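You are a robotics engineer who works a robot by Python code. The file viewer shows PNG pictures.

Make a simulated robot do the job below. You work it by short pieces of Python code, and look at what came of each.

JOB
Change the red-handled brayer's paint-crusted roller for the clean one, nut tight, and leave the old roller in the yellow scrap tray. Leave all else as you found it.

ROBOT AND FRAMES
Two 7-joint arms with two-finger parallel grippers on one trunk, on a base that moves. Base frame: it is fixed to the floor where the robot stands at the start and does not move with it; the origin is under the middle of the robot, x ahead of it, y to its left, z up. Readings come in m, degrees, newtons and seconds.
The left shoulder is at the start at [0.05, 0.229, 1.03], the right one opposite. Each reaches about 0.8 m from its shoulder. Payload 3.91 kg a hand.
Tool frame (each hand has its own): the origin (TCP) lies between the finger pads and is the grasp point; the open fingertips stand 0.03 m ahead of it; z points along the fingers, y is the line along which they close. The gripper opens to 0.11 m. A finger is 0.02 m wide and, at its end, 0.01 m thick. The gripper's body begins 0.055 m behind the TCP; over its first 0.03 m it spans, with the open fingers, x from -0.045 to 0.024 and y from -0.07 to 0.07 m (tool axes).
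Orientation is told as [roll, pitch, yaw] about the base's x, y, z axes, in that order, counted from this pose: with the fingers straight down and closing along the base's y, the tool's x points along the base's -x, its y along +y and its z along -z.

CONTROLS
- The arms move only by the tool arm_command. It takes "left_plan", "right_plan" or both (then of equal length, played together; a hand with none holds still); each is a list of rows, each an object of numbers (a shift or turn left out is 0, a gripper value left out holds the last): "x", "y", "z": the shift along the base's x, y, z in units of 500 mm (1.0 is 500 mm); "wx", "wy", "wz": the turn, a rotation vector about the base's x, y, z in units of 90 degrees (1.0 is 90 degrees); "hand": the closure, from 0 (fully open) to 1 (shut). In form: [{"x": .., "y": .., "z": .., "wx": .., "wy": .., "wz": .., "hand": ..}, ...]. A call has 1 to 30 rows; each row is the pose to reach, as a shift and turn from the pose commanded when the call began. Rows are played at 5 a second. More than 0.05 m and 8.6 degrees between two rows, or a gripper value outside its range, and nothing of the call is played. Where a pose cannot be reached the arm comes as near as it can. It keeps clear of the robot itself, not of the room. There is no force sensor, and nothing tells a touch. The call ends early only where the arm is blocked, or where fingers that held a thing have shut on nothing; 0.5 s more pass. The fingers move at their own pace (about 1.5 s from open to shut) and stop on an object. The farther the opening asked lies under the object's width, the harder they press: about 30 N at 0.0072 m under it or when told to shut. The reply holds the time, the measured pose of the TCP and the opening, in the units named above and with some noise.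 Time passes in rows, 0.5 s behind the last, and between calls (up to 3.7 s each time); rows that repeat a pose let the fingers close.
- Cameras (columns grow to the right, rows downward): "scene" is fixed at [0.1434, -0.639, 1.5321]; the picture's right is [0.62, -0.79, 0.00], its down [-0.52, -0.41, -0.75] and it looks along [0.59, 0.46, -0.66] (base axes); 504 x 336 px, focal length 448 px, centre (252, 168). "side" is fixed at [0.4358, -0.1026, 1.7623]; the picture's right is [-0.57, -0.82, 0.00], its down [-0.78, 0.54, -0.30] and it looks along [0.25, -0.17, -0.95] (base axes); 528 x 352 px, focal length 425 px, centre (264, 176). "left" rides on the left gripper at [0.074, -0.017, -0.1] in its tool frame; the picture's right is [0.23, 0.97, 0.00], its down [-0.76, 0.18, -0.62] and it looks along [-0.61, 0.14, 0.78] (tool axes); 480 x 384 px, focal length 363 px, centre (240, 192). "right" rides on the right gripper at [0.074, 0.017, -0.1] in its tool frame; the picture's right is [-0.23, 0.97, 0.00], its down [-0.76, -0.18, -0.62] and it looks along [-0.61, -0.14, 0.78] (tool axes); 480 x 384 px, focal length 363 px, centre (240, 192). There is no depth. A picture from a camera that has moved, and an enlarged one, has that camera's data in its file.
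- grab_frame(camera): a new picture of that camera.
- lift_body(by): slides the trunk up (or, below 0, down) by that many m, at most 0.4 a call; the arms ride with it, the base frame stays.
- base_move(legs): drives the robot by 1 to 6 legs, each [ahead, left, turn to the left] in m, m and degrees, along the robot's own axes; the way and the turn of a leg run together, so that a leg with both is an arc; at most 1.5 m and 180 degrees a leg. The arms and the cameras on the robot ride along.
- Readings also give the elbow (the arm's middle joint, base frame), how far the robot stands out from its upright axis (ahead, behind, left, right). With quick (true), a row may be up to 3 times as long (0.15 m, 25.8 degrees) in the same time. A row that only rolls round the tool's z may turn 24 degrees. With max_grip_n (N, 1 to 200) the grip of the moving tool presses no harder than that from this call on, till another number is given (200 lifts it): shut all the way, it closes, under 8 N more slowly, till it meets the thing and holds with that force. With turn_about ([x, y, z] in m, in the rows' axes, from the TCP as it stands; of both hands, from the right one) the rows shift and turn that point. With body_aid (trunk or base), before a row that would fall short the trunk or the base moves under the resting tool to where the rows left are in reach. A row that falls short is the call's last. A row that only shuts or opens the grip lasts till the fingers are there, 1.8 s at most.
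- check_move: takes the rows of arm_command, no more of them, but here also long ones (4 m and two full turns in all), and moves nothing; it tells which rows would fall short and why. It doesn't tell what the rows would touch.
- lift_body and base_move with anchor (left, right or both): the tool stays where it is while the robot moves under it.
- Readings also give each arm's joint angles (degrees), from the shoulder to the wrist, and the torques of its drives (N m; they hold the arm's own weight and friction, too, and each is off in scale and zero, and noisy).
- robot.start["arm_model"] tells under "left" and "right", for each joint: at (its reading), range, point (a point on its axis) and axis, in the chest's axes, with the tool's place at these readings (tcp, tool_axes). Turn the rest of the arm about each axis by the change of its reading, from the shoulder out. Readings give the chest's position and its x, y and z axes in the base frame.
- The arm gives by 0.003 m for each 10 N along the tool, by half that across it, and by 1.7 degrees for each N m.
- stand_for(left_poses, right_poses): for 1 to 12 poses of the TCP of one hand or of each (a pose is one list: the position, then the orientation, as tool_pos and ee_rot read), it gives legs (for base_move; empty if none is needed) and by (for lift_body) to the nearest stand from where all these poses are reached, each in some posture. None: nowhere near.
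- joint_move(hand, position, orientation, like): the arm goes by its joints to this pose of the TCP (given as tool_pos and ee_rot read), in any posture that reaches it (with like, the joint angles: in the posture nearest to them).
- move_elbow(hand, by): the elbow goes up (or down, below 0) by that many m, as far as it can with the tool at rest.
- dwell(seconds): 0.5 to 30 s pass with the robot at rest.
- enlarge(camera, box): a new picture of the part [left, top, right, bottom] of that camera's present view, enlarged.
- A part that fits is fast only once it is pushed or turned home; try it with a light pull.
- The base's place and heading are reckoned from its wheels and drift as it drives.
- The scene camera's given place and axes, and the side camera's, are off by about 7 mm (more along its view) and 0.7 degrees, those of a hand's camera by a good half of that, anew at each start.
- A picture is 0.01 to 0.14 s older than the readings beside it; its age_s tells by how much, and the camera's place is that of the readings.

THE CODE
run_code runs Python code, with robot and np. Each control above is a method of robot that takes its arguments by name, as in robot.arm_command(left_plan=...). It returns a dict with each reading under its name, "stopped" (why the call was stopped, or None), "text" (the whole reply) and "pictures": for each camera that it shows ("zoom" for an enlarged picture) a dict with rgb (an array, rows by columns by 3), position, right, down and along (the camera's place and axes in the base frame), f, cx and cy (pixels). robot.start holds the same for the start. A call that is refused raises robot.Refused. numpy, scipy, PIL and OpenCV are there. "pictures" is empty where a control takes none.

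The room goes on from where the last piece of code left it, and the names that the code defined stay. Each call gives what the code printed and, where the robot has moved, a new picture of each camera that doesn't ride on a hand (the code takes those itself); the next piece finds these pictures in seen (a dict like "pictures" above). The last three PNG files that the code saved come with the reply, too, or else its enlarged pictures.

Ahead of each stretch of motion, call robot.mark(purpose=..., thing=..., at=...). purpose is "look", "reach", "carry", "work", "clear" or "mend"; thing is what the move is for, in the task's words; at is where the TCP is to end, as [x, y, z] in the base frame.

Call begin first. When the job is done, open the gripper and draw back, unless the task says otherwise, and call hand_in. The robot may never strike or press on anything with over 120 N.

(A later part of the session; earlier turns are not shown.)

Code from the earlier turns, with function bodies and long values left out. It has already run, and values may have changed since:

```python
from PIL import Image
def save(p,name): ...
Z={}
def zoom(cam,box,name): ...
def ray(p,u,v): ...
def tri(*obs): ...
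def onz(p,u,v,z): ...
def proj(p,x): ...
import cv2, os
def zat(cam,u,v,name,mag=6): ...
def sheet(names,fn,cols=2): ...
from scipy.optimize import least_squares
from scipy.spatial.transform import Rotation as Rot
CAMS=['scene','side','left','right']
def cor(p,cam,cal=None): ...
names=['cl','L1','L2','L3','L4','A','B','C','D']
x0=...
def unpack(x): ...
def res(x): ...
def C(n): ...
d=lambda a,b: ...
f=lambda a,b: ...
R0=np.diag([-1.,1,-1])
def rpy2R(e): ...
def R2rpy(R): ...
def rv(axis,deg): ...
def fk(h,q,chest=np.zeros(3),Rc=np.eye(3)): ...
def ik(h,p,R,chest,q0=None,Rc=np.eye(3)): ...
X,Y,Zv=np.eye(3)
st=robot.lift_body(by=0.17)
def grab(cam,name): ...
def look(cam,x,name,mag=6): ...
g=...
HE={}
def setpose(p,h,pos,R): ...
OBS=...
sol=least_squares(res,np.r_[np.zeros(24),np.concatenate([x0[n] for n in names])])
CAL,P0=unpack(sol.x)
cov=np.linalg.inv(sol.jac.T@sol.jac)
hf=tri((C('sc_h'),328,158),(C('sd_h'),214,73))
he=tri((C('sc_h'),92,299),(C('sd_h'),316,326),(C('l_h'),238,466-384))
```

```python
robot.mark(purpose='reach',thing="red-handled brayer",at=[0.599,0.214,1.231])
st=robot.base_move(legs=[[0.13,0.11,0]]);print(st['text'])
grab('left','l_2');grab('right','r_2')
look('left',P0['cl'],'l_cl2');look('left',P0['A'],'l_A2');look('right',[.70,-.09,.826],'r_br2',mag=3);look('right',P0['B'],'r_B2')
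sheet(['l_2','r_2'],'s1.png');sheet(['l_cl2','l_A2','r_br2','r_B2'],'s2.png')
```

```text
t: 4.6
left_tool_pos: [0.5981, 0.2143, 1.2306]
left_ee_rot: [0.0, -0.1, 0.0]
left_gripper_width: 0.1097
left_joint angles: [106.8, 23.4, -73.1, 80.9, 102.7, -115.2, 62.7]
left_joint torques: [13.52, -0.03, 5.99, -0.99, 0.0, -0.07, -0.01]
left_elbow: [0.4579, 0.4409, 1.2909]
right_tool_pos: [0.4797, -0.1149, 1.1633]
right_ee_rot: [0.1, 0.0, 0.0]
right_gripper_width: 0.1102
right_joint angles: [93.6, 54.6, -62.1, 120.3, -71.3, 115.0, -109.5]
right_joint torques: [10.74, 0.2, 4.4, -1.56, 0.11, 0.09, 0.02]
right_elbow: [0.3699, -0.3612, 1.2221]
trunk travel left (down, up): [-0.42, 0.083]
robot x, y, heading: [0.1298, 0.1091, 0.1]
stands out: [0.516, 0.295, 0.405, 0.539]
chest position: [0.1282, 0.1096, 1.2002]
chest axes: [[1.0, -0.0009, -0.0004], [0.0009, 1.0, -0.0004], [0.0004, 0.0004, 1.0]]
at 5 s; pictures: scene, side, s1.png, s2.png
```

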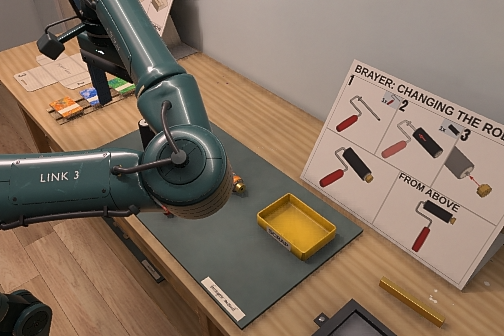

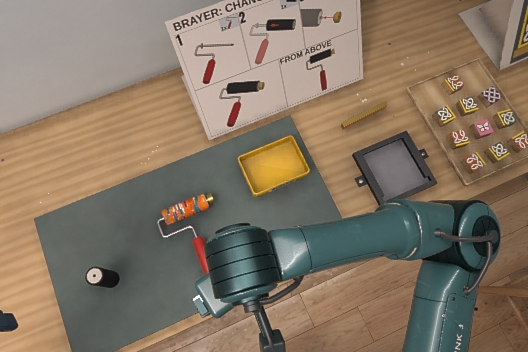

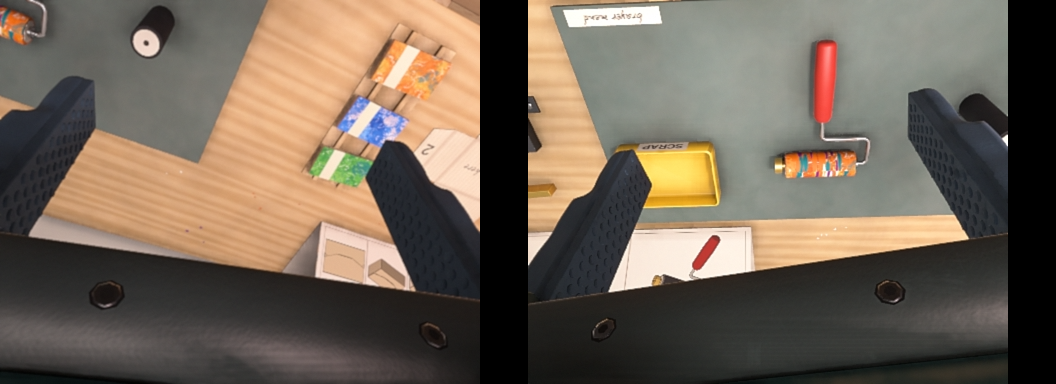

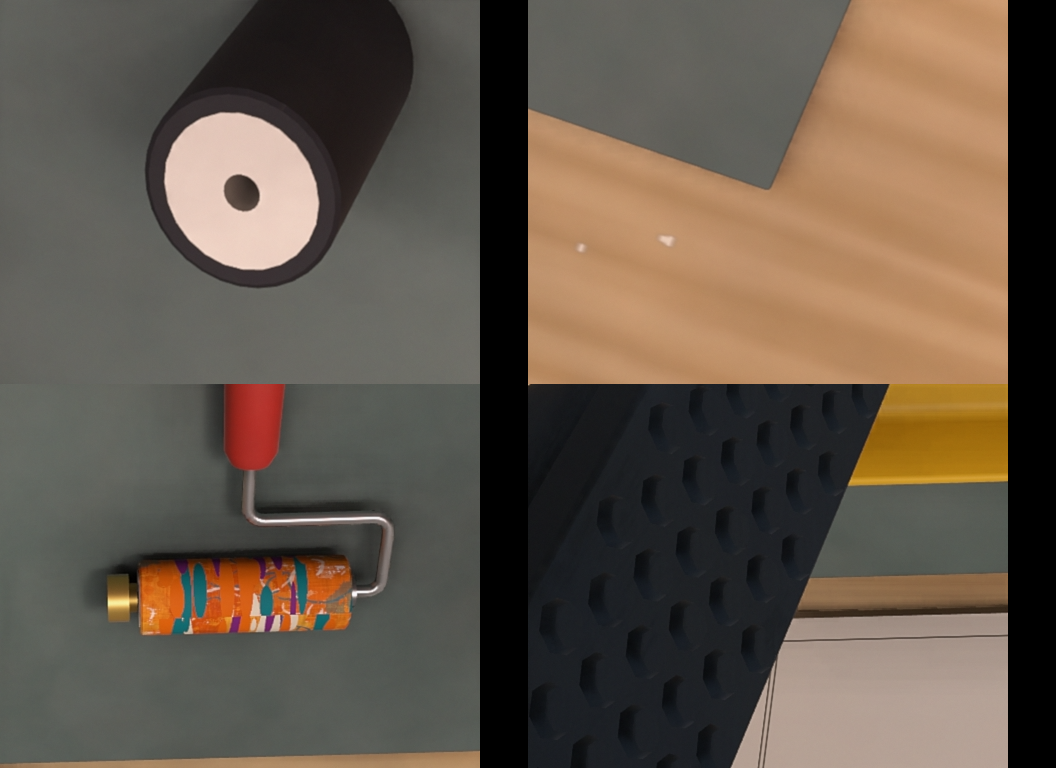

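```python
CMD={'left':[np.array([.5987,.2141,1.2306]),rpy2R([0,-.04,.03])],'right':[np.array([.4806,-.1141,1.1637]),rpy2R([.04,0,.03])]}
look('right',(P0['L1']+P0['L3'])/2+[0,-.008,0],'r_lab2',mag=4);look('right',[.59,-.066,.82],'r_h2',mag=4)
for n in ['l_cl2','l_A2']: setpose(Z[n],'left',*CMD['left'])
for n in ['r_br2','r_lab2','r_h2']: setpose(Z[n],'right',*CMD['right'])
print(Z['l_cl2']['rep'][0]-Z['l_cl2']['position'],Z['r_br2']['rep'][0]-Z['r_br2']['position'])
print(onz(C('l_cl2'),241.5,192.5,P0['cl'][2])-P0['cl'],onz(C('l_A2'),769.5-528,190,P0['A'][2])-P0['A'],onz(C('r_br2'),108,598-384,P0['nut'][2])-P0['nut'])
zat('scene',90,55,'sc_lh',mag=2.8)
sheet(['r_lab2','r_h2','sc_lh'],'s2.png')
```

```text
[ 0.0009  0.0002 -0.0007] [ 0.0002 -0.0001 -0.0005]
[0.0007 0.0004 0.    ] [0.     0.0012 0.    ] [0.0005 0.0004 0.    ]
at 5 s; pictures: s2.png
```

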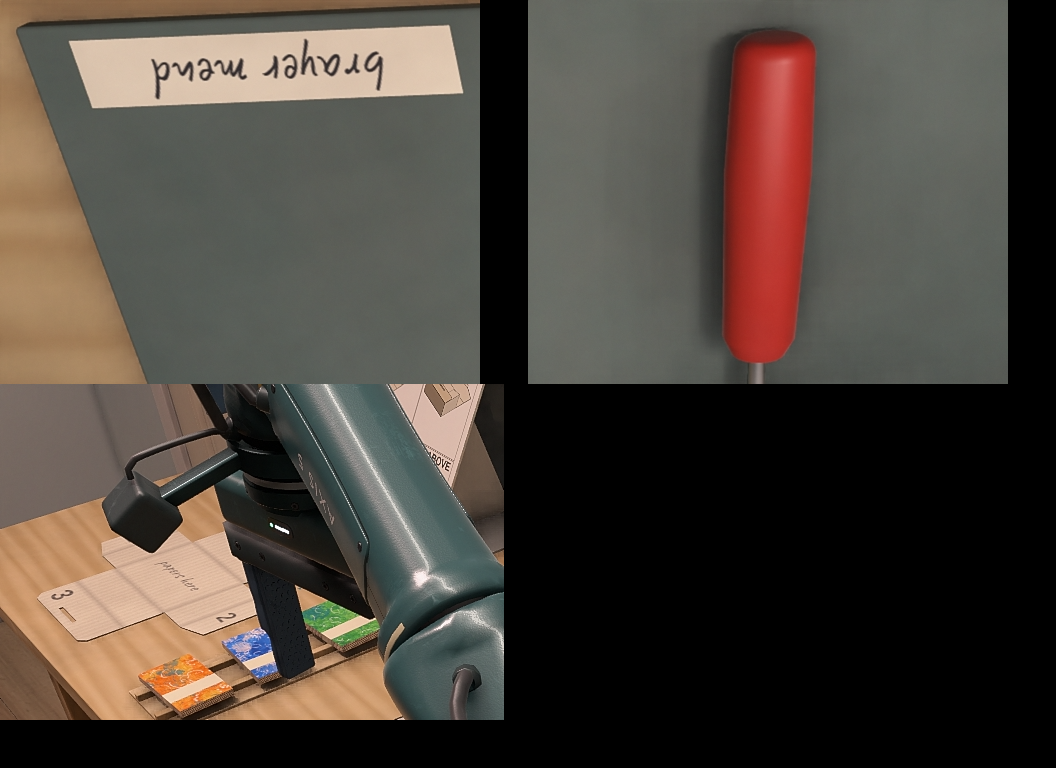

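```python
from scipy.interpolate import PchipInterpolator, CubicSpline
OP={'left':.11,'right':.11}
def ease(n):
    t=np.arange(1,n+1)/n
    if n<4: return t
    v=np.minimum(1,np.minimum(np.arange(n)+.8,np.arange(n)[::-1]+.8)/min(2.5,n/2));return np.cumsum(v)/v.sum()
def path(h,n,pts=None,R=None,turn=None,op=None,rs=(0,1),os_=(0,1),start=None,s=None):
    """smooth poses through pts (absolute); R target or turn=(axis,deg); op target opening"""
    p0,Ra,o0=(CMD[h][0],CMD[h][1],OP[h]) if start is None else start
    s=ease(n) if s is None else s
    if pts is None: Ps=np.tile(p0,(n,1))
    else:
        K=np.vstack([p0]+[np.array(p,float) for p in pts]);d=np.r_[0,np.cumsum(np.linalg.norm(np.diff(K,axis=0),axis=1)**.75+1e-9)]
        Ps=PchipInterpolator(d/d[-1],K)(s)
    w=np.zeros(3) if R is None and turn is None else (Rot.from_matrix(R@Ra.T).as_rotvec() if turn is None else np.array(turn[0])/np.linalg.norm(turn[0])*np.radians(turn[1]))
    w2=np.zeros(3) if (turn is None or R is None) else Rot.from_matrix(R@(Rot.from_rotvec(w).as_matrix()@Ra).T).as_rotvec()
    sr=np.clip((s-rs[0])/(rs[1]-rs[0]),0,1);so=np.clip((s-os_[0])/(os_[1]-os_[0]),0,1)
    return [(Ps[i],Rot.from_rotvec(w2*sr[i]).as_matrix()@Rot.from_rotvec(w*sr[i]).as_matrix()@Ra,o0 if op is None or so[i]<=0 else op) for i in range(n)]
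def rows(h,poses):
    p0,Ra=CMD[h];out=[];prev=np.zeros(3);lo=OP[h]
    for p,R,o in poses:
        w=Rot.from_matrix(R@Ra.T).as_rotvec();a=np.linalg.norm(w)
        if a>1e-9:
            c=[w,w-w/a*2*np.pi];w=min(c,key=lambda x:np.linalg.norm(x-prev))
        prev=w;d=(p-p0)/.5;w=w/(np.pi/2)
        r=dict(x=float(d[0]),y=float(d[1]),z=float(d[2]),wx=float(w[0]),wy=float(w[1]),wz=float(w[2]))
        if abs(o-lo)>1e-9: r['hand']=float(np.clip(1-o/.11,0,1));lo=o
        out.append(r)
    return out
LOG=[]
def kw_(L,Rr):
    if L and Rr:
        n=max(len(L),len(Rr));L=L+[L[-1]]*(n-len(L));Rr=Rr+[Rr[-1]]*(n-len(Rr))
    k={}
    if L:k['left_plan']=rows('left',L)
    if Rr:k['right_plan']=rows('right',Rr)
    return k
def chk(L=None,R=None):
    r=robot.check_move(**kw_(L,R));print(r['text']);return r
def go(L=None,R=None,**kw):
    global st
    st=robot.arm_command(**kw_(L,R),**kw)
    for h,P in(('left',L),('right',R)):
        if P: CMD[h]=[np.array(P[-1][0]),P[-1][1]];OP[h]=P[-1][2]
    LOG.append(({k:v for k,v in st.items() if k!='pictures'},{h:[CMD[h][0].copy(),CMD[h][1].copy()] for h in CMD}))
    print('t',st['t'],'stopped',st['stopped'],'chest',st['chest position'])
    if st['stopped']: print(st['text'])
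    for h in CMD:
        print(h,'pos',st[h+'_tool_pos'],'err mm',((np.array(st[h+'_tool_pos'])-CMD[h][0])*1000).round(1),'deg',np.degrees(Rot.from_matrix(rpy2R(st[h+'_ee_rot'])@CMD[h][1].T).as_rotvec()).round(2),'w',st[h+'_gripper_width'],'\n   q',st[h+'_joint angles'],'tq',st[h+'_joint torques'])
    return st
HF=hf[0]+[.0005,.0005,0];HEnd=he[0]+[.0005,.0005,0]
yawB=-10.2;uB=rv(Zv,yawB)@X;vB=rv(Zv,yawB)@Y
TILT=32
RLg=rv(Zv,yawB)@rv(Y,-TILT)@R0
MAT=.808
gc=HF-.026*uB
low=.03*np.cos(np.radians(TILT))+.01*np.sin(np.radians(TILT))
zt=MAT+.003+low;k=(zt-gc[2])/np.cos(np.radians(TILT));pLg=gc-k*RLg[:,2];print(k,pLg)
Lp=path('left',14,[pLg-.055*RLg[:,2]],R=RLg,op=.06)
Rp=path('right',14,[[.52,-.20,1.16],[.57,-.22,1.12]],turn=(Zv,-95))
chk(Lp,Rp)
```

```text
0.022924014954137793 [ 0.6061 -0.0689  0.8417]
every row is in reach
at 5 s; pictures: scene, side
```

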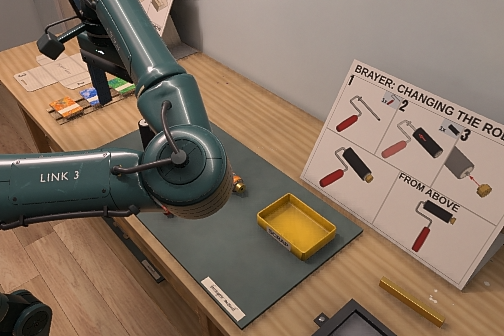

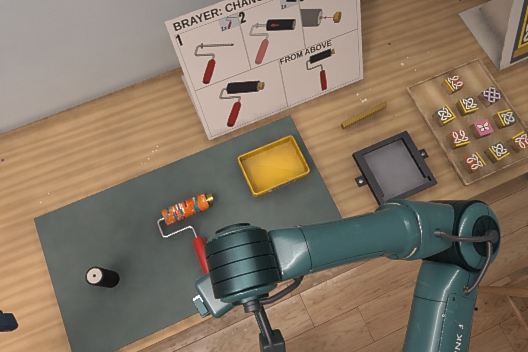

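```python
robot.mark(purpose='reach',thing="red-handled brayer",at=pLg.round(4).tolist())
go(Lp,Rp)
def pose(h):
    Rm=rpy2R(st[h+'_ee_rot']);return CMD[h][0].copy(),Rot.from_rotvec(.5*Rot.from_matrix(Rm@CMD[h][1].T).as_rotvec()).as_matrix()@CMD[h][1]
def hl(h,x,name,mag=6):
    z=look(h,x,name,mag) if mag>1 else grab(h,name);setpose(z,h,*pose(h));return z
hl('left',None,'l_3',1);hl('right',None,'r_3',1)
sheet(['l_3','r_3'],'s1.png')
```

```text
t 7.9 stopped None chest [0.1279, 0.1094, 1.2001]
left pos [0.5773, -0.0652, 0.8884] err mm [-0.1 -1.5  0. ] deg [ 0.   0.  -0.1] w 0.06 
   q [78.0, -14.4, -106.3, 74.4, 48.7, -72.2, 91.2] tq [12.29, -1.94, 6.38, 0.65, -0.45, 0.02, 0.07]
right pos [0.5681, -0.2204, 1.1195] err mm [-1.9 -0.4 -0.5] deg [0.22 0.22 0.07] w 0.1102 
   q [100.2, 63.5, -83.1, 101.2, -82.0, 104.7, -46.1] tq [12.0, -0.35, 5.45, -0.53, 0.09, 0.02, -0.04]
at 8 s; pictures: scene, side, s1.png
```

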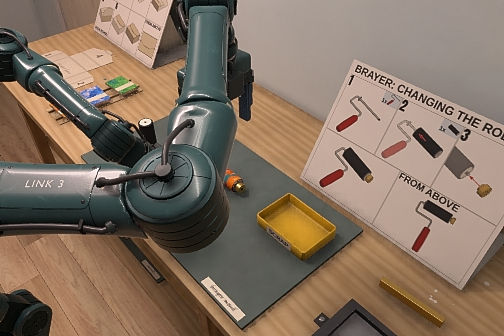

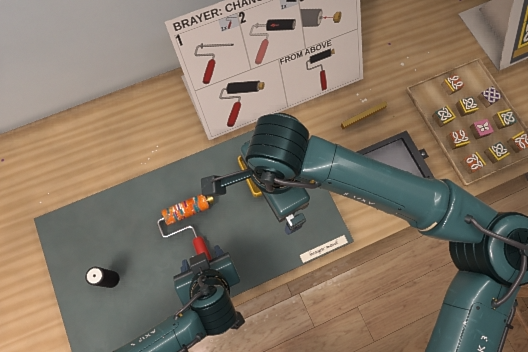

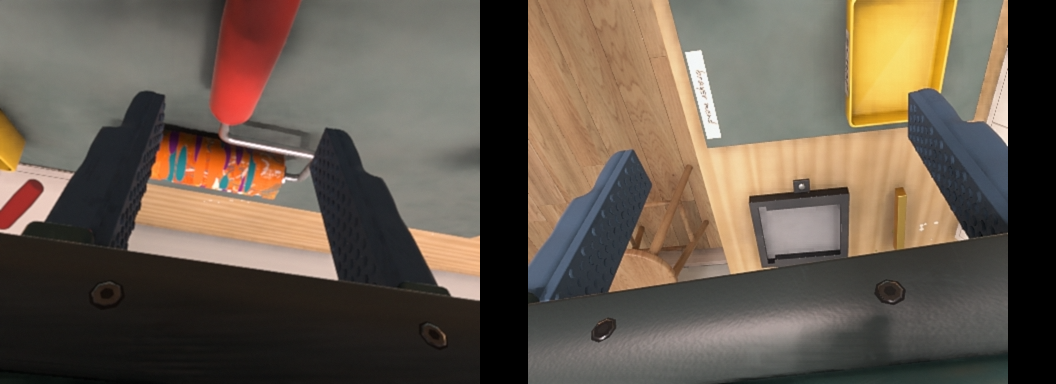

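```python
def draw(p,segs,col=(0,255,0),im=None):
    im=p['rgb'].copy() if im is None else im
    for s_ in segs:
        uv=np.array([proj(p,x)-.5 for x in s_])
        cv2.polylines(im,[np.clip(uv*16,-1e7,1e7).astype(np.int32)],False,col,1,cv2.LINE_AA,4)
    return im
def circ(c,ax,r,n=48):
    ax=np.array(ax,float);ax/=np.linalg.norm(ax);a=np.cross(ax,[.3,.5,.8]);a/=np.linalg.norm(a);b=np.cross(ax,a)
    return [np.array(c)+r*(a*np.cos(t)+b*np.sin(t)) for t in np.linspace(0,2*np.pi,n+1)]
def fingers(p,w):
    o,R=p['tool'];return [[o+R@np.array(x) for x in [(.01,s*w/2,-.055),(.01,s*w/2,.03),(-.01,s*w/2,.03),(-.01,s*w/2,-.055)]] for s in(-1,1)]
hl('left',HF+.01*uB,'l_3z',2)
p=C('l_3z');AX=P0['nut']+[.0005,.0005,0]
segs=[[HEnd,HF,HF+.0263*uB+[0,0,.002],HF+.0263*uB+.063*vB+[0,0,.002]],circ(AX+.016*vB,vB,.018),circ(AX+.116*vB,vB,.018)]+fingers(p,.06)
Image.fromarray(cv2.resize(draw(p,segs),None,fx=2,fy=2)).save('a.png')
hl('right',(P0['L1']+P0['L3'])/2+[0,-.008,0],'r_lab3',3.4);hl('right',P0['B'],'r_B3',6)
o,R=pose('right');hl('right',o+R@[0,.055,.02],'r_f1',4);hl('right',o+R@[0,-.055,.02],'r_f2',4)
sheet(['r_lab3','r_B3',draw(C('r_f1'),fingers(Z['r_f1'],.11)),draw(C('r_f2'),fingers(Z['r_f2'],.11))],'s2.png')
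```

```text
at 8 s; pictures: a.png, s2.png
```

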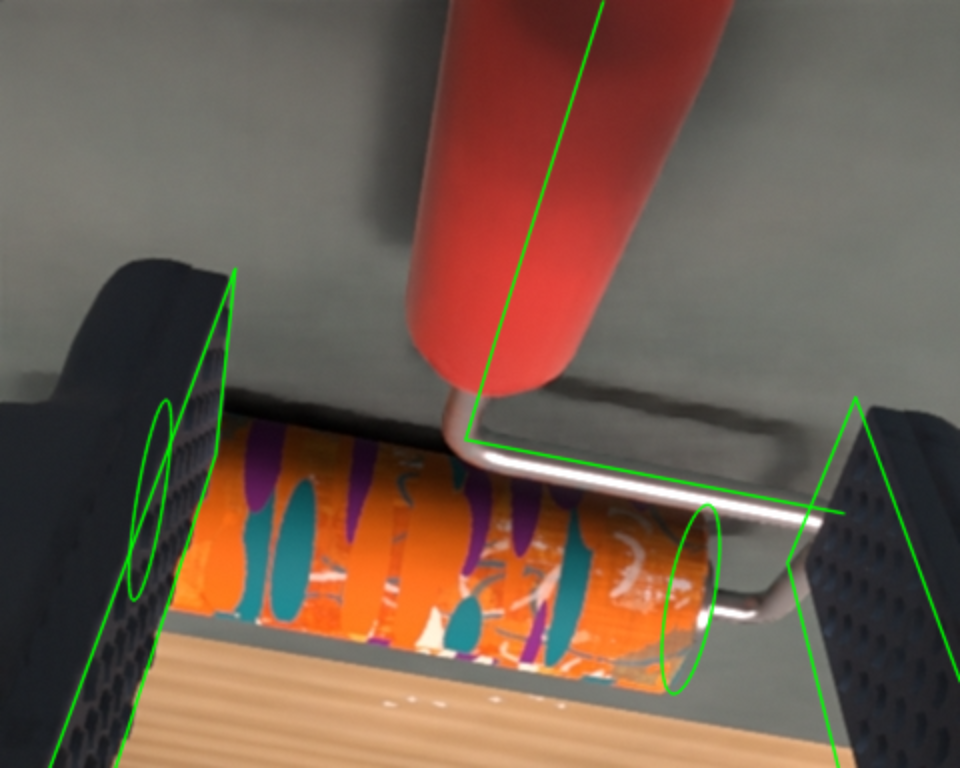

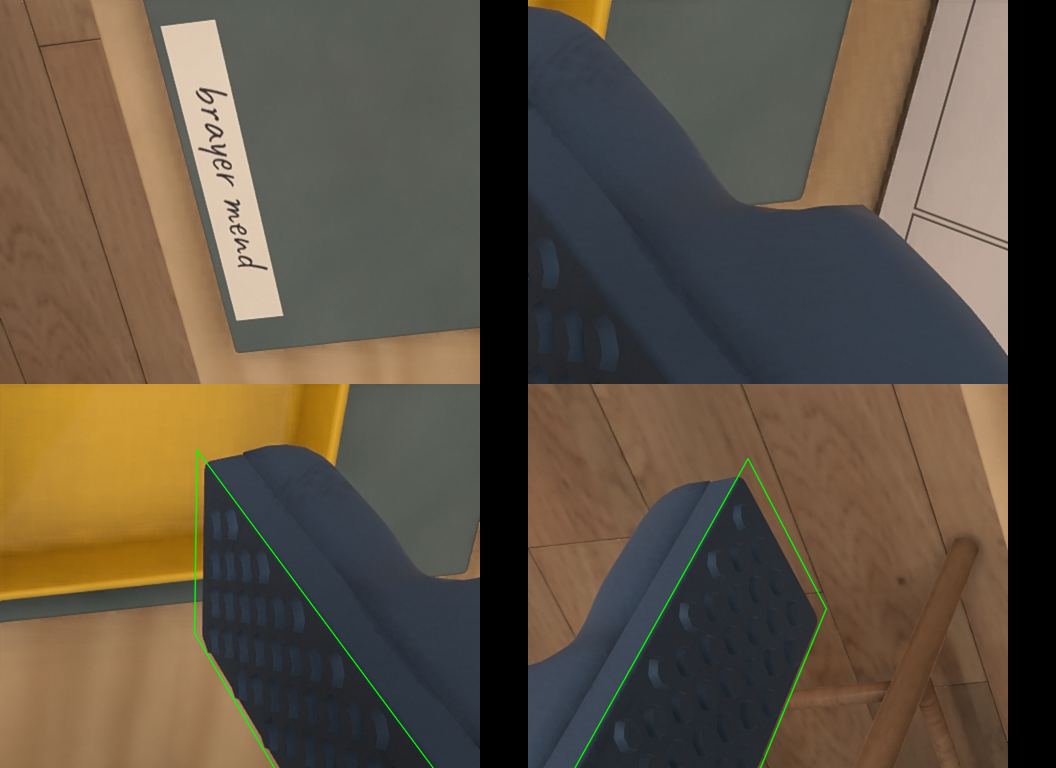

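```python
o,R=pose('left');hl('left',o+R@[0,.03,.005],'l_f1',3);hl('left',o+R@[0,-.03,.005],'l_f2',3)
pLg=pLg-.001*vB
robot.mark(purpose='reach',thing="red-handled brayer",at=pLg.round(4).tolist())
Lp=path('left',5,[pLg]);Lp+=[(pLg,RLg,0.0)]
go(Lp)
hl('left',None,'l_4',1);zat('side',190,225,'sd_4',4)
sheet(['l_4','sd_4'],'s1.png')
```

```text
t 10.1 stopped None chest [0.128, 0.1093, 1.2001]
left pos [0.6045, -0.0708, 0.843] err mm [-1.5 -0.9  1.3] deg [ 0.04  0.2  -0.2 ] w 0.0242 
   q [71.9, -17.9, -108.4, 60.5, 46.7, -64.7, 85.7] tq [12.29, -2.64, 5.41, 0.6, -0.48, 0.02, 0.04]
right pos [0.5681, -0.2205, 1.1197] err mm [-1.9 -0.5 -0.3] deg [0.11 0.13 0.17] w 0.1102 
   q [100.2, 63.5, -83.1, 101.2, -82.0, 104.7, -46.2] tq [11.71, -0.76, 5.35, -0.78, 0.11, 0.04, 0.02]
at 10 s; pictures: scene, side, s1.png
```

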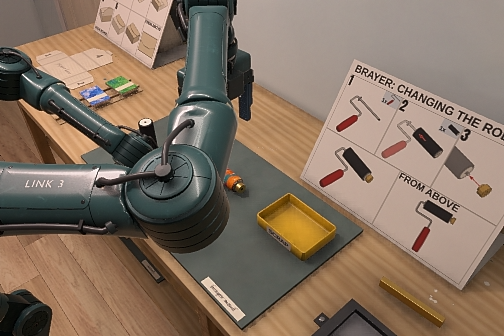

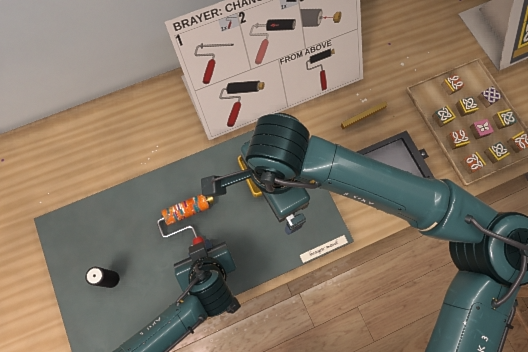

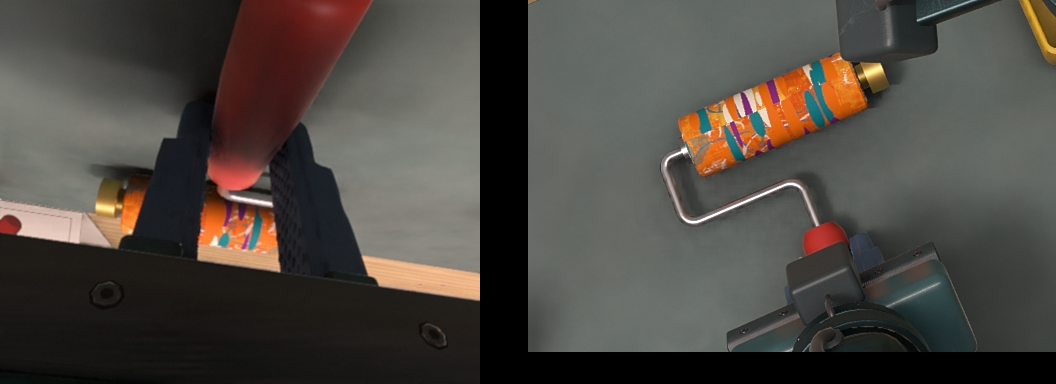

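```python
hl('left',AX+.012*vB,'l_nut4',5)
A0=AX+.066*vB;aL=RLg.T@(A0-pLg);print(aL)
RLw=rv(uB,-90)@RLg;AW=np.array([.62,-.08,.905]);pLw=AW-RLw@aL;print(pLw,R2rpy(RLw))
Lp=path('left',16,[pLg+[-.003,.003,.04],pLw],R=RLw,rs=(.2,1))
Rp=path('right',16,[[.59,-.21,1.10]],turn=(Zv,-105))
r_=chk(Lp,Rp)
if 'every row' in r_['text']:
    robot.mark(purpose='carry',thing="red-handled brayer",at=pLw.round(4).tolist())
    go(Lp,Rp)
    hl('left',None,'l_5',1);hl('right',None,'r_5',1);hl('left',AW+[0,0,.054],'l_nut5',5)
    sheet(['l_5','r_5','l_nut4','l_nut5'],'s1.png')
```

```text
[-0.0814  0.0003  0.069 ]
[ 0.5188 -0.0462  0.9053] [-90.    0.   21.8]
every row is in reach
t 13.8 stopped None chest [0.1278, 0.1106, 1.2019]
left pos [0.5181, -0.0472, 0.9061] err mm [-0.7 -1.   0.8] deg [ 0.2  0.3 -0.1] w 0.0242 
   q [27.5, 15.3, -71.2, 92.5, 8.8, 2.0, 112.1] tq [8.8, -4.0, 4.76, 6.29, -0.13, 1.53, -0.14]
right pos [0.5884, -0.2104, 1.0994] err mm [-1.6 -0.4 -0.6] deg [ 0.35 -0.02 -0.03] w 0.1102 
   q [98.7, 60.3, -85.4, 98.2, -83.7, 101.2, 58.6] tq [12.6, -0.82, 5.6, -0.52, 0.13, 0.11, 0.05]
at 14 s; pictures: scene, side, s1.png
```

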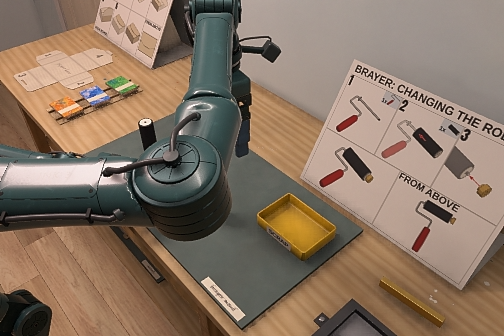

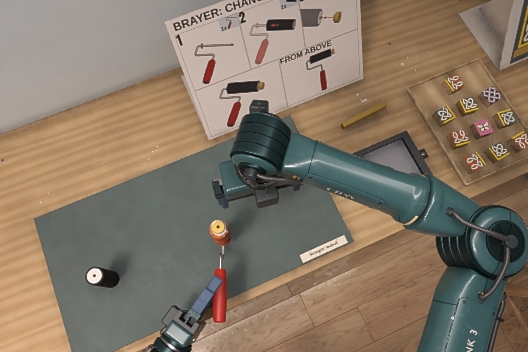

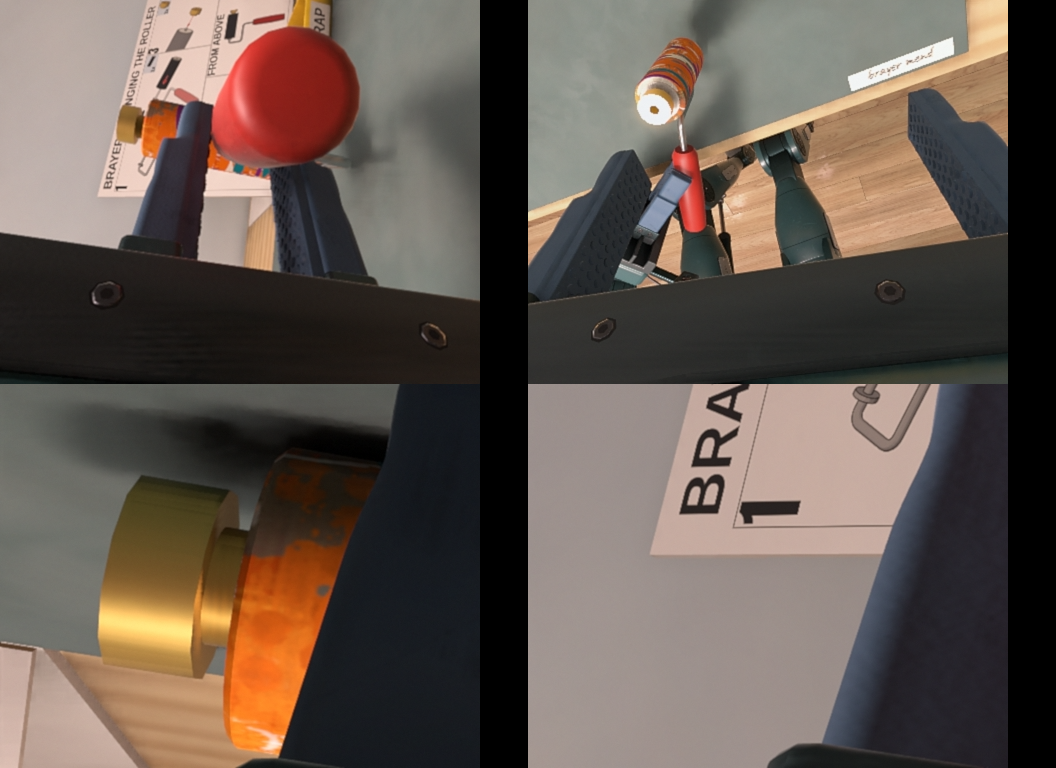

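```python
def hz(h,u,v,name,mag=6):
    z=zat(h,u,v,name,mag);setpose(z,h,*pose(h));return z
zat('side',218,290,'sd_g5',5);zat('side',220,240,'sd_n5',6);hz('right',142,83,'r_n5',3.5);hz('right',152,190,'r_g5',3.5)
sheet(['sd_g5','sd_n5','r_n5','r_g5'],'s1.png')
hz('left',145,128,'l_nut5',5);hl('right',(P0['L1']+P0['L3'])/2+[0,-.008,0],'r_lab5',3.4)
sheet(['l_nut5','r_lab5'],'s2.png')
```

```text
at 14 s; pictures: s1.png, s2.png
```

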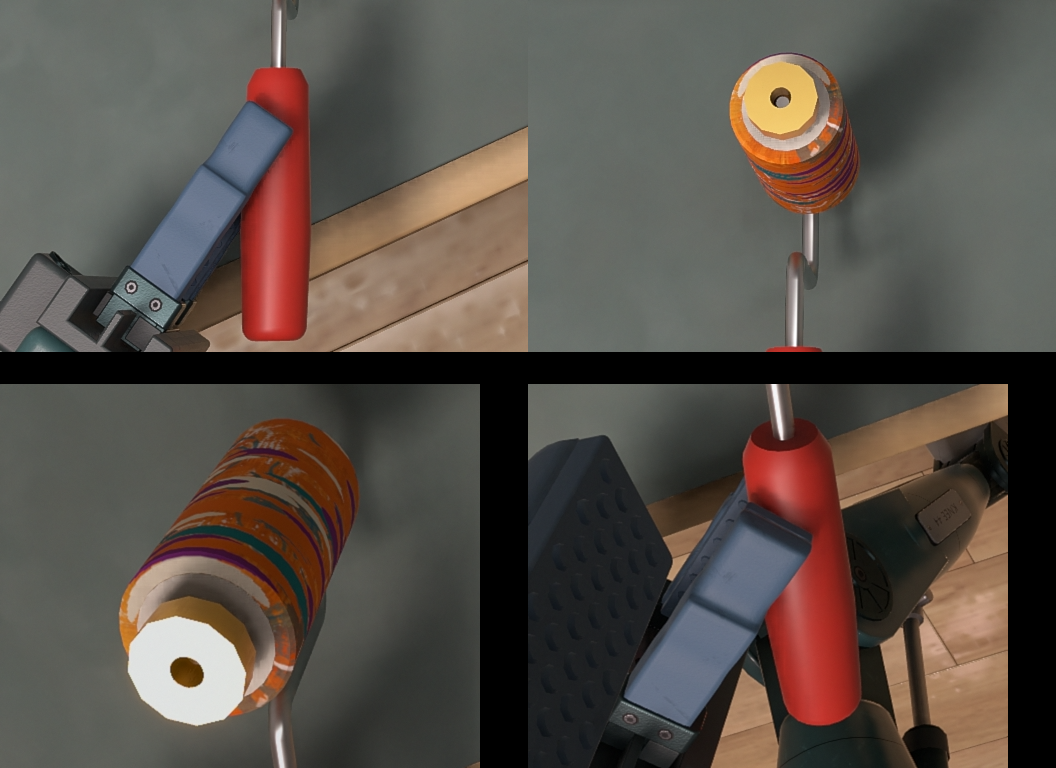

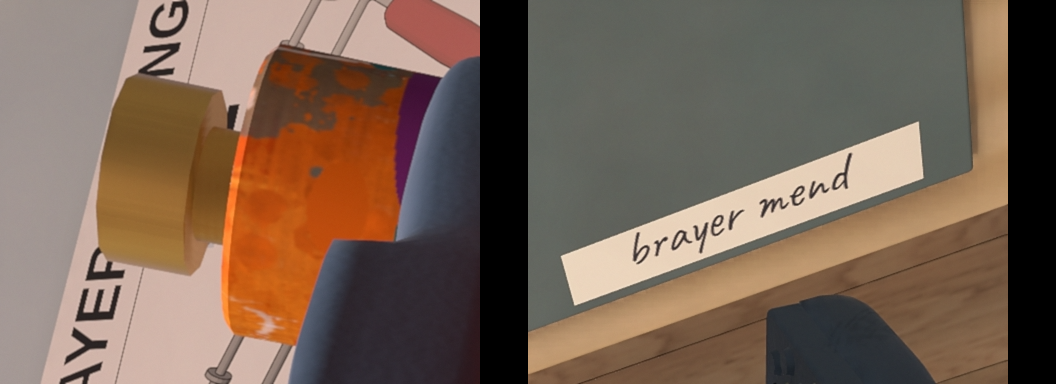

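```python
for n in ['r_lab','r_lab1','r_lab2','r_lab3','r_lab5','l_cl','l_cl1','l_cl2','l_3z','l_nut4','l_nut5']:
    p=Z[n];Rn=np.array([p['right'],p['down'],p['along']]).T
    print(n,((p['rep'][0]-p['position'])*1000).round(1),np.degrees(Rot.from_matrix(p['rep'][1]@Rn.T).as_rotvec()).round(2))
for s_,c in LOG:
    for h in c:
        a,b,_=fk(h,s_[h+'_joint angles'],np.array([.129,.110,1.2]));print(h,((a-c[h][0])*1000).round(1),np.degrees(Rot.from_matrix(b@c[h][1].T).as_rotvec()).round(2))
def refine_quad(name,pts):
    g=cv2.GaussianBlur(Z[name]['rgb'].astype(np.float32).mean(2),(0,0),.7);pts=np.array(pts,float);ls=[]
    from scipy.ndimage import map_coordinates
    for i in range(4):
        a,b=pts[i],pts[(i+1)%4];d=(b-a)/np.linalg.norm(b-a);nn=np.array([-d[1],d[0]]);E=[]
        for t in np.linspace(.1,.9,30):
            s=np.linspace(-3,3,25);xy=a+(b-a)*t+s[:,None]*nn;v=map_coordinates(g,[xy[:,1]-.5,xy[:,0]-.5],order=1);w=np.abs(np.gradient(v))**2
            E.append(a+(b-a)*t+nn*(w@s)/w.sum())
        vx,vy,x,y=cv2.fitLine(np.array(E,np.float32),cv2.DIST_HUBER,0,.01,.01).ravel();ls.append(np.cross([x,y,1],[x+vx,y+vy,1]))
    o=[np.cross(ls[i-1],ls[i]) for i in range(4)];return np.array([c[:2]/c[2] for c in o])
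LQ={'r_lab2':[(449.5,25),(463,93),(92.5,108),(68.5,41)],'r_lab3':[(160.5,26),(215,19.5),(283,315.5),(237,321)],'r_lab5':[(575-528,305),(560.5-528,256.5),(918.5-528,121.5),(923.5-528,178.5)]}
for im in ['sc_lab','sd_lab','r_lab','r_lab1']: LQ[im]=[(o[3],o[4]) for o in OBS if o[2]==im and o[0][0]=='L']
OBS=[o for o in OBS if o[0][0]!='L']
for im,pts in LQ.items():
    q=refine_quad(im,pts);print(im,np.abs(q-pts).max().round(2))
    OBS+=[('L%d'%(i+1),{'sc':'scene','sd':'side','r':'right'}[im.split('_')[0]],im,*q[i]) for i in range(4)]
```

```text
r_lab [ 1.9 -0.5  0.1] [-0.05 -0.04  0.01]
r_lab1 [ 0.6  0.8 -0. ] [-0.06  0.06 -0.  ]
r_lab2 [ 0.2 -0.1 -0.5] [-0.03 -0.02 -0.01]
r_lab3 [-1.5 -1.5  0.2] [ 0.03 -0.03  0.04]
r_lab5 [-0.6  0.5 -1.1] [ 0.18  0.05 -0.11]
l_cl [0.5 0.2 1.6] [-0.02 -0.    0.05]
l_cl1 [ 0.7  0.1 -0.7] [-0.01  0.07  0.  ]
l_cl2 [ 0.9  0.2 -0.7] [-0.03  0.13 -0.2 ]
l_3z [-0.   0.1 -0.6] [0.04 0.13 0.01]
l_nut4 [ 1.6 -1.   0.9] [ 0.02  0.04 -0.04]
l_nut5 [-0.7 -0.2  0.5] [ 0.05  0.15 -0.13]
left [ 0.3  0.9 -0.4] [ 0.06  0.05 -0.01]
right [-0.6 -0.2 -0.9] [0.2  0.12 0.12]
left [-0.1  0.3 -0.3] [ 0.07  0.09 -0.02]
right [-0.6 -0.2 -0.9] [0.2  0.12 0.22]
left [ 0.2 -0.5 -0.3] [ 0.14  0.13 -0.12]
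right [-0.5  0.6 -1.3] [ 0.3  -0.03  0.1 ]
r_lab2 0.37
r_lab3 0.48
r_lab5 0.83
sc_lab 0.91
sd_lab 0.82
r_lab 0.47
r_lab1 0.67
at 14 s; pictures: none, as the robot has not moved
```

```python
CH0=np.array([.1287,.1098,1.2003]);RC0=rv(Zv,.03)
def fuse(h,s_,c,rep=None):
    ch=CH0.copy()
    if abs(s_['trunk travel left (down, up)'][1]-.083)>.0015: ch[2]+=.083-s_['trunk travel left (down, up)'][1]
    a,b,_=fk(h,s_[h+'_joint angles'],ch,RC0)
    Ps=[a,np.array(s_[h+'_tool_pos']),c[0]];w=[4,1.2,1];Rs=[b,rpy2R(s_[h+'_ee_rot'])];wr=[1,1]
    if rep is not None:
        Rr=Rot.from_matrix(rep[1]@HE[h][1].T).as_matrix();Ps.append(rep[0]-Rr@HE[h][0]);w.append(1.2);Rs.append(Rr);wr.append(1)
    return np.average(Ps,0,w),Rot.from_matrix(np.array(Rs)).mean(wr).as_matrix()
def repof(p): return p['rep'] if 'rep' in p else (np.array(p['position']),np.array([p['right'],p['down'],p['along']]).T)
_pc={}
def pose(h):
    k=(h,len(LOG))
    if k not in _pc: _pc[k]=fuse(h,LOG[-1][0],CMD[h],repof(robot.grab_frame(camera=h)['pictures'][h]))
    return _pc[k][0].copy(),_pc[k][1].copy()
STN={'l0':['l_cl','l_br','l_h','l_D'],'l1':['l_cl1','l_A1','l_D1'],'l2':['l_cl2','l_A2'],'r0':['r_lab'],'r1':['r_lab1','r_B1','r_br1'],'r2':['r_lab2','r_br2'],'r3':['r_lab3','r_B3'],'r5':['r_lab5','r_n5','r_g5'],'l5':['l_nut5']}
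for k,i,h in(('r3',0,'right'),('r5',2,'right'),('l5',2,'left')):
    for n in STN[k]: setpose(Z[n],h,*fuse(h,LOG[i][0],LOG[i][1][h],Z[n]['rep']))
OBS+=[('cl','left','l_cl2',241.5,192.5),('A','left','l_A2',769.5-528,190),('B','right','r_B3',803-528,200),('C','right','r_lab3',236,353),('C','right','r_lab5',973-528,170),
('nw','right','r_n5',186.5,671.7-384),('nw','side','sd_n5',780.3-528,97.7)]
names.append('nw');x0['nw']=[.605,-.12,.971]
FE=[('right','r_f1',.0551,'tip',[(204.5,480-384),(202,625-384)]),('right','r_f1',.0551,'far',[(220,675-384),(275,763-384)]),('right','r_f1',.0551,'near',[(215,478-384),(425,762-384)]),
    ('right','r_f2',-.0551,'tip',[(748-528,487-384),(813-528,606-384)]),('right','r_f2',-.0551,'far',[(815-528,632-384),(763-528,757-384)]),('right','r_f2',-.0551,'near',[(735-528,487-384),(586-528,762-384)])]
def edge_res(p,y,kind,pts):
    o,R=p['tool'];a,b={'tip':((.01,y,.03),(-.01,y,.03)),'far':((-.01,y,.03),(-.01,y,-.03)),'near':((.01,y,.03),(.01,y,-.03))}[kind]
    a=o+R@np.array(a);b=o+R@np.array(b);n=np.cross(a-p['position'],b-p['position']);n/=np.linalg.norm(n)
    return [n@ray(p,*uv)[1]*.15 for uv in pts]
def bundle(usef=True):
    ks=list(STN);N=24+3*len(names);of={n:i for i,k in enumerate(ks) for n in STN[k]}
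    def res2(x):
        cal,P=unpack(x);r=[];D=x[N:N+6*len(ks)].reshape(-1,6);od=x[-3:]
        for n,c,im,u,v in OBS:
            Pn=P[n]
            if im in of:
                d=D[of[im]];o=Z[im]['tool'][0]
                if ks[of[im]] in('l0','l1','r0','r1'): Pn=Pn+[od[0],od[1],0]+np.cross([0,0,od[2]],Pn)
                Pn=Pn-d[:3]-np.cross(d[3:],Pn-o)
            r+=list((proj(cor(Z[im],c,cal),Pn)-[u,v])/(.4 if n[0]=='L' else 2.5 if n in 'ABCD' else .8))
        for c in CAMS:
            s=1 if c in('scene','side') else .55
            r+=list(cal[c][:3]/(np.array([.004,.004,.008])*s))+list(cal[c][3:]/(np.radians(.45)*s))
        for n in 'BCD': r.append((P[n][2]-P['A'][2])/.0003)
        for n in ['L1','L2','L3','L4']: r.append((P[n][2]-P['A'][2]-.0003)/.0004)
        r+=list((P['A']+P['C']-P['B']-P['D'])[:2]/.0007); r.append((P['A']-P['B'])@(P['C']-P['B'])/.0005)
        r+=list((D/[.0005,.0005,.0005,.001,.001,.001]).ravel())+list(od/[.002,.002,.004])
        if usef:
            for c,im,y,kind,pts in FE: r+=list(np.array(edge_res(cor(Z[im],c,cal),y,kind,pts))/.0005)
        return np.array(r)
    s=least_squares(res2,np.r_[np.concatenate([CAL[c] for c in CAMS]),np.concatenate([P0.get(n,x0[n]) for n in names]),np.zeros(6*len(ks)+3)],x_scale=1e-3)
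    cal,P=unpack(s.x);sd=np.sqrt(np.diag(np.linalg.inv(s.jac.T@s.jac)))
    print('cost',s.cost,'odo',s.x[-3:]);print(cal,P,sep='\n');print('sd right',sd[18:24]*1000,'last pt',sd[N-3:N]*1000)
    print([np.round(np.array(edge_res(cor(Z[im],c,cal),y,kind,pts))*1000,2) for c,im,y,kind,pts in FE])
    return cal,P
bundle(False);CAL,P0=bundle(True)
```

```text
cost 14.049194646297753 odo [-0.0006  0.0008 -0.0018]
{'scene': array([-0.0051, -0.0017, -0.0039,  0.0076, -0.0131,  0.0093]), 'side': array([ 0.0036,  0.0013,  0.0039, -0.0001,  0.0052, -0.0059]), 'left': array([ 0.0001,  0.001 ,  0.004 , -0.0034, -0.0031,  0.0068]), 'right': array([-0.0003, -0.0007, -0.002 ,  0.004 ,  0.0024, -0.0066])}
{'cl': array([0.6713, 0.1241, 0.9101]), 'L1': array([ 0.4653, -0.2397,  0.8093]), 'L2': array([ 0.4831, -0.243 ,  0.8093]), 'L3': array([ 0.463 , -0.3514,  0.8093]), 'L4': array([ 0.4451, -0.348 ,  0.8093]), 'A': array([0.8897, 0.206 , 0.8089]), 'B': array([ 0.7727, -0.4236,  0.8088]), 'C': array([ 0.4387, -0.3617,  0.8087]), 'D': array([0.5555, 0.2677, 0.8089]), 'nut': array([ 0.6966, -0.1532,  0.8273]), 'nw': array([ 0.6037, -0.1243,  0.9694])}
sd right [0.6775 1.3877 1.7047 1.7402 1.8639 1.9678] last pt [0.4959 0.5869 2.2285]
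[array([-1.34, -1.24]), array([-1.01, -1.3 ]), array([-0.95, -1.23]), array([0.79, 0.6 ]), array([0.44, 0.49]), array([0.26, 0.  ])]
cost 17.03870296707838 odo [-0.0006  0.0004 -0.0016]
{'scene': array([-0.0051, -0.0005, -0.0012,  0.0071, -0.0131,  0.0098]), 'side': array([ 0.0039,  0.0017,  0.0074, -0.0006,  0.005 , -0.0056]), 'left': array([-0.0005,  0.    ,  0.0056, -0.0023, -0.0036,  0.0071]), 'right': array([-0.0008, -0.0012,  0.0005,  0.0055,  0.003 , -0.0062])}
{'cl': array([0.6711, 0.1234, 0.9083]), 'L1': array([ 0.4654, -0.2396,  0.8076]), 'L2': array([ 0.4832, -0.2429,  0.8076]), 'L3': array([ 0.4631, -0.3511,  0.8075]), 'L4': array([ 0.4453, -0.3478,  0.8075]), 'A': array([0.8891, 0.2051, 0.8071]), 'B': array([ 0.7721, -0.4233,  0.8071]), 'C': array([ 0.4388, -0.3613,  0.807 ]), 'D': array([0.5555, 0.2668, 0.8071]), 'nut': array([ 0.6963, -0.1533,  0.8254]), 'nw': array([ 0.6035, -0.1246,  0.968 ])}
sd right [0.339  0.5014 0.5319 1.3116 1.6144 1.8711] last pt [0.4467 0.5644 1.1895]
[array([-0.17, -0.13]), array([-0.21, -0.4 ]), array([-0.04,  0.07]), array([ 0.13, -0.04]), array([0.33, 0.38]), array([ 0.03, -0.3 ])]
at 14 s; pictures: none, as the robot has not moved
```

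```python
from scipy.ndimage import map_coordinates
def unit(v): v=np.array(v,float);return v/np.linalg.norm(v)
def sil(p,c,ax,r,t0,t1):
    ax=unit(ax);d=np.array(p['position'])-c;d-=ax*(d@ax);D=np.linalg.norm(d);d/=D;e=np.cross(ax,d);k=r/D
    return [[c+ax*t+r*(k*d+s*np.sqrt(1-k*k)*e) for t in(t0,t1)] for s in(-1,1)]
def cyl(p,c,ax,r,t0,t1): return sil(p,c,ax,r,t0,t1)+[circ(c+unit(ax)*t,ax,r) for t in(t0,t1)]
def edge_at(p,q,nn,W,img=None):
    img=p['rgb'].astype(np.float32) if img is None else img
    s=np.arange(-W,W+.01,.25);t=np.array([-nn[1],nn[0]]);v=0
    for o in(-1,0,1):
        xy=q+s[:,None]*nn+o*t
        if xy.min()<1 or xy[:,0].max()>img.shape[1]-1 or xy[:,1].max()>img.shape[0]-1: return None
        v=v+np.array([map_coordinates(img[...,k],[xy[:,1]-.5,xy[:,0]-.5],order=1) for k in range(3)])/3
    g=np.linalg.norm(v[:,8:]-v[:,:-8],axis=0);s=s[4:-4];i=g.argmax()
    if g[i]<8: return None
    w=np.where(np.abs(s-s[i])<=2,np.maximum(g-.5*g[i],0),0);return q+nn*(w@s)/w.sum()
def sil_pts(p,c,ax,r,t0,t1,W=8,n=25,sides=(0,1)):
    out=[];img=p['rgb'].astype(np.float32)
    for k,(a,b) in enumerate(sil(p,c,ax,r,t0,t1)):
        if k not in sides: continue
        a,b=proj(p,a),proj(p,b);d=unit(b-a);nn=np.array([-d[1],d[0]])
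        out+=[e for e in(edge_at(p,a+(b-a)*t,nn,W,img) for t in np.linspace(0,1,n)) if e is not None]
    return out
def line_dist(p,uv,c,ax):
    o,d=ray(p,*uv);return abs((o-c)@unit(np.cross(d,ax)))
def dots(im,pts,col=(255,0,0)):
    for u,v in pts: cv2.circle(im,(int((u-.5)*16),int((v-.5)*16)),20,col,-1,cv2.LINE_AA,4)
    return im
NW=P0['nw'].copy();axd=Zv.copy()
for W in(12,5):
    V=[(C('r_n5'),sil_pts(C('r_n5'),NW,axd,.0185,-.11,-.022,W)),(C('sd_n5'),sil_pts(C('sd_n5'),NW,axd,.0185,-.11,-.022,W/2+1))]
    f=lambda x:np.array([(line_dist(p,uv,NW,unit([x[0],x[1],1]))-x[2])*1000 for p,E in V for uv in E])
    s=least_squares(f,[0,0,.0185],loss='cauchy',f_scale=.15);axd=unit([s.x[0],s.x[1],1]);print(np.degrees(s.x[:2]),s.x[2],np.median(np.abs(s.fun)))
def brm(p,NW,axd): return cyl(p,NW,axd,.0183,-.115,-.017)+cyl(p,NW,axd,.012,-.01,0)
sheet([dots(draw(p,brm(p,NW,axd)),E) for p,E in V]+[draw(C('l_nut5'),brm(C('l_nut5'),NW,axd))],'s1.png')
```

```text
[ 0.5169 -0.4849] 0.017684989478790842 0.26277734627034965
[ 0.5156 -0.5664] 0.01788874213201223 0.09235294550174328
at 14 s; pictures: s1.png
```

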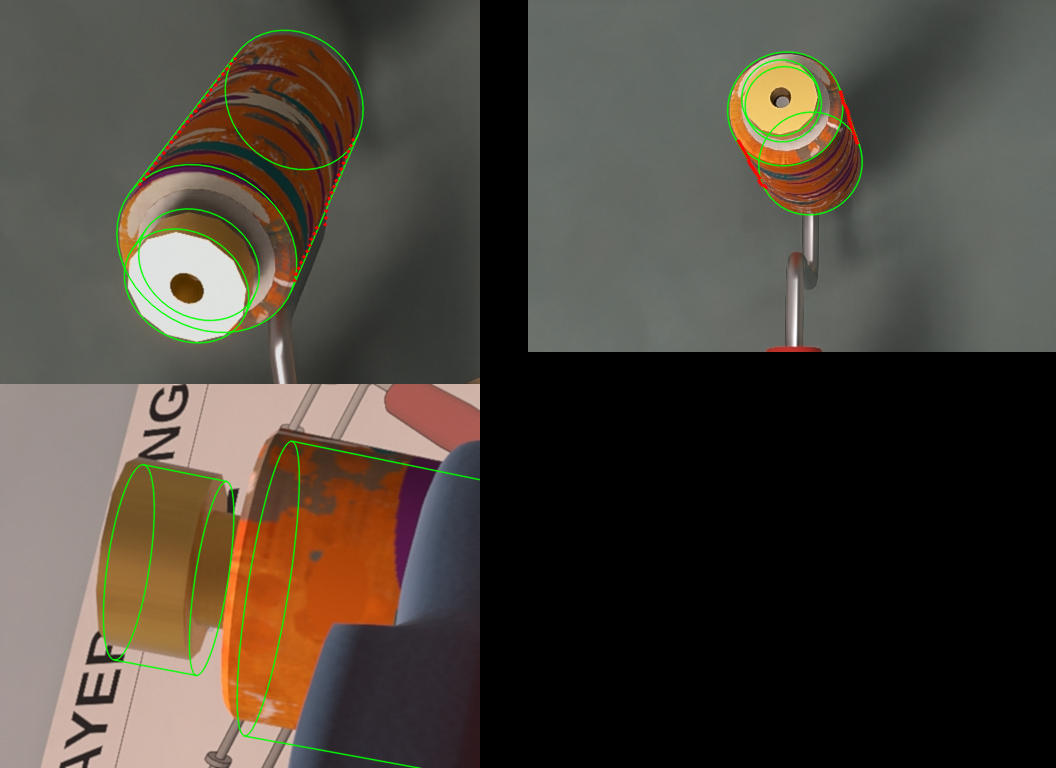

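```python
def nut_phase(p,uvs,c):
    a=[np.arctan2(*(onz(p,u,v,c[2])-c)[[1,0]]) for u,v in uvs];print([round(float(np.linalg.norm(onz(p,u,v,c[2])-c)),4) for u,v in uvs])
    return np.degrees(np.angle(np.mean(np.exp(10j*np.array(a)))))/10
ph=nut_phase(C('r_n5'),[(173,232),(211,240),(240,265),(247,300),(235,329),(200,343),(162,337),(134,311),(126,274),(141,244)],NW);print('vertex yaw',ph)
cands=[ph+18-90+36*k for k in range(-10,2)];print(cands)
def Rax(axd,yaw):
    c=np.cross(Zv,axd);return Rot.from_rotvec(c).as_matrix()@rv(Zv,yaw)@R0
q,e=ik('right',NW+[0,0,.04],Rax(axd,-200),CH0,st['right_joint angles']);print(q)
yaw=min(c for c in cands if q[6]+(-200-c)<163);print(yaw)
hov=NW+axd*.038
Rp=path('right',14,[hov+[-.002,-.02,.025],hov],R=Rax(axd,yaw),op=.04)
r_=chk(R=Rp)
if 'every row' in r_['text']:
    robot.mark(purpose='reach',thing="nut",at=(NW+axd*.0195).round(4).tolist())
    go(R=Rp)
    hl('right',None,'r_6',1);hl('left',None,'l_6',1);hl('right',NW,'r_n6',2.5);hl('left',NW,'l_n6',3)
    sheet(['r_6','l_6']+[draw(C(n),brm(C(n),NW,axd)+fingers(Z['r_n6'],st['right_gripper_width'])) for n in('r_n6','l_n6')],'s1.png')
```

```text
[0.0115, 0.0118, 0.0122, 0.0117, 0.0119, 0.0121, 0.0129, 0.0126, 0.0117, 0.0115]
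vertex yaw 6.868088386672184
[np.float64(-425.1319116133278), np.float64(-389.1319116133278), np.float64(-353.1319116133278), np.float64(-317.1319116133278), np.float64(-281.1319116133278), np.float64(-245.13191161332782), np.float64(-209.13191161332782), np.float64(-173.13191161332782), np.float64(-137.13191161332782), np.float64(-101.13191161332782), np.float64(-65.13191161332782), np.float64(-29.131911613327816)]
[ 89.2504  49.4731 -89.4198  99.0206 -89.718   89.984   69.5547]
-281.1319116133278
every row is in reach
t 17.1 stopped None chest [0.1285, 0.1086, 1.2043]
left pos [0.5178, -0.0472, 0.9057] err mm [-1.  -1.   0.4] deg [ 0.22 -0.02 -0.2 ] w 0.0242 
   q [27.2, 15.2, -71.2, 92.0, 8.1, 2.5, 112.4] tq [9.84, -3.61, 4.96, 6.77, -0.01, 1.41, 0.02]
right pos [0.6029, -0.1264, 1.0062] err mm [-1.  -1.4  0.2] deg [-0.02  0.19 -0.06] w 0.0392 
   q [91.2, 49.4, -93.0, 98.9, -88.7, 87.8, 150.5] tq [13.95, 0.91, 5.68, -0.04, 0.12, 0.11, -0.03]
at 17 s; pictures: scene, side, s1.png
```

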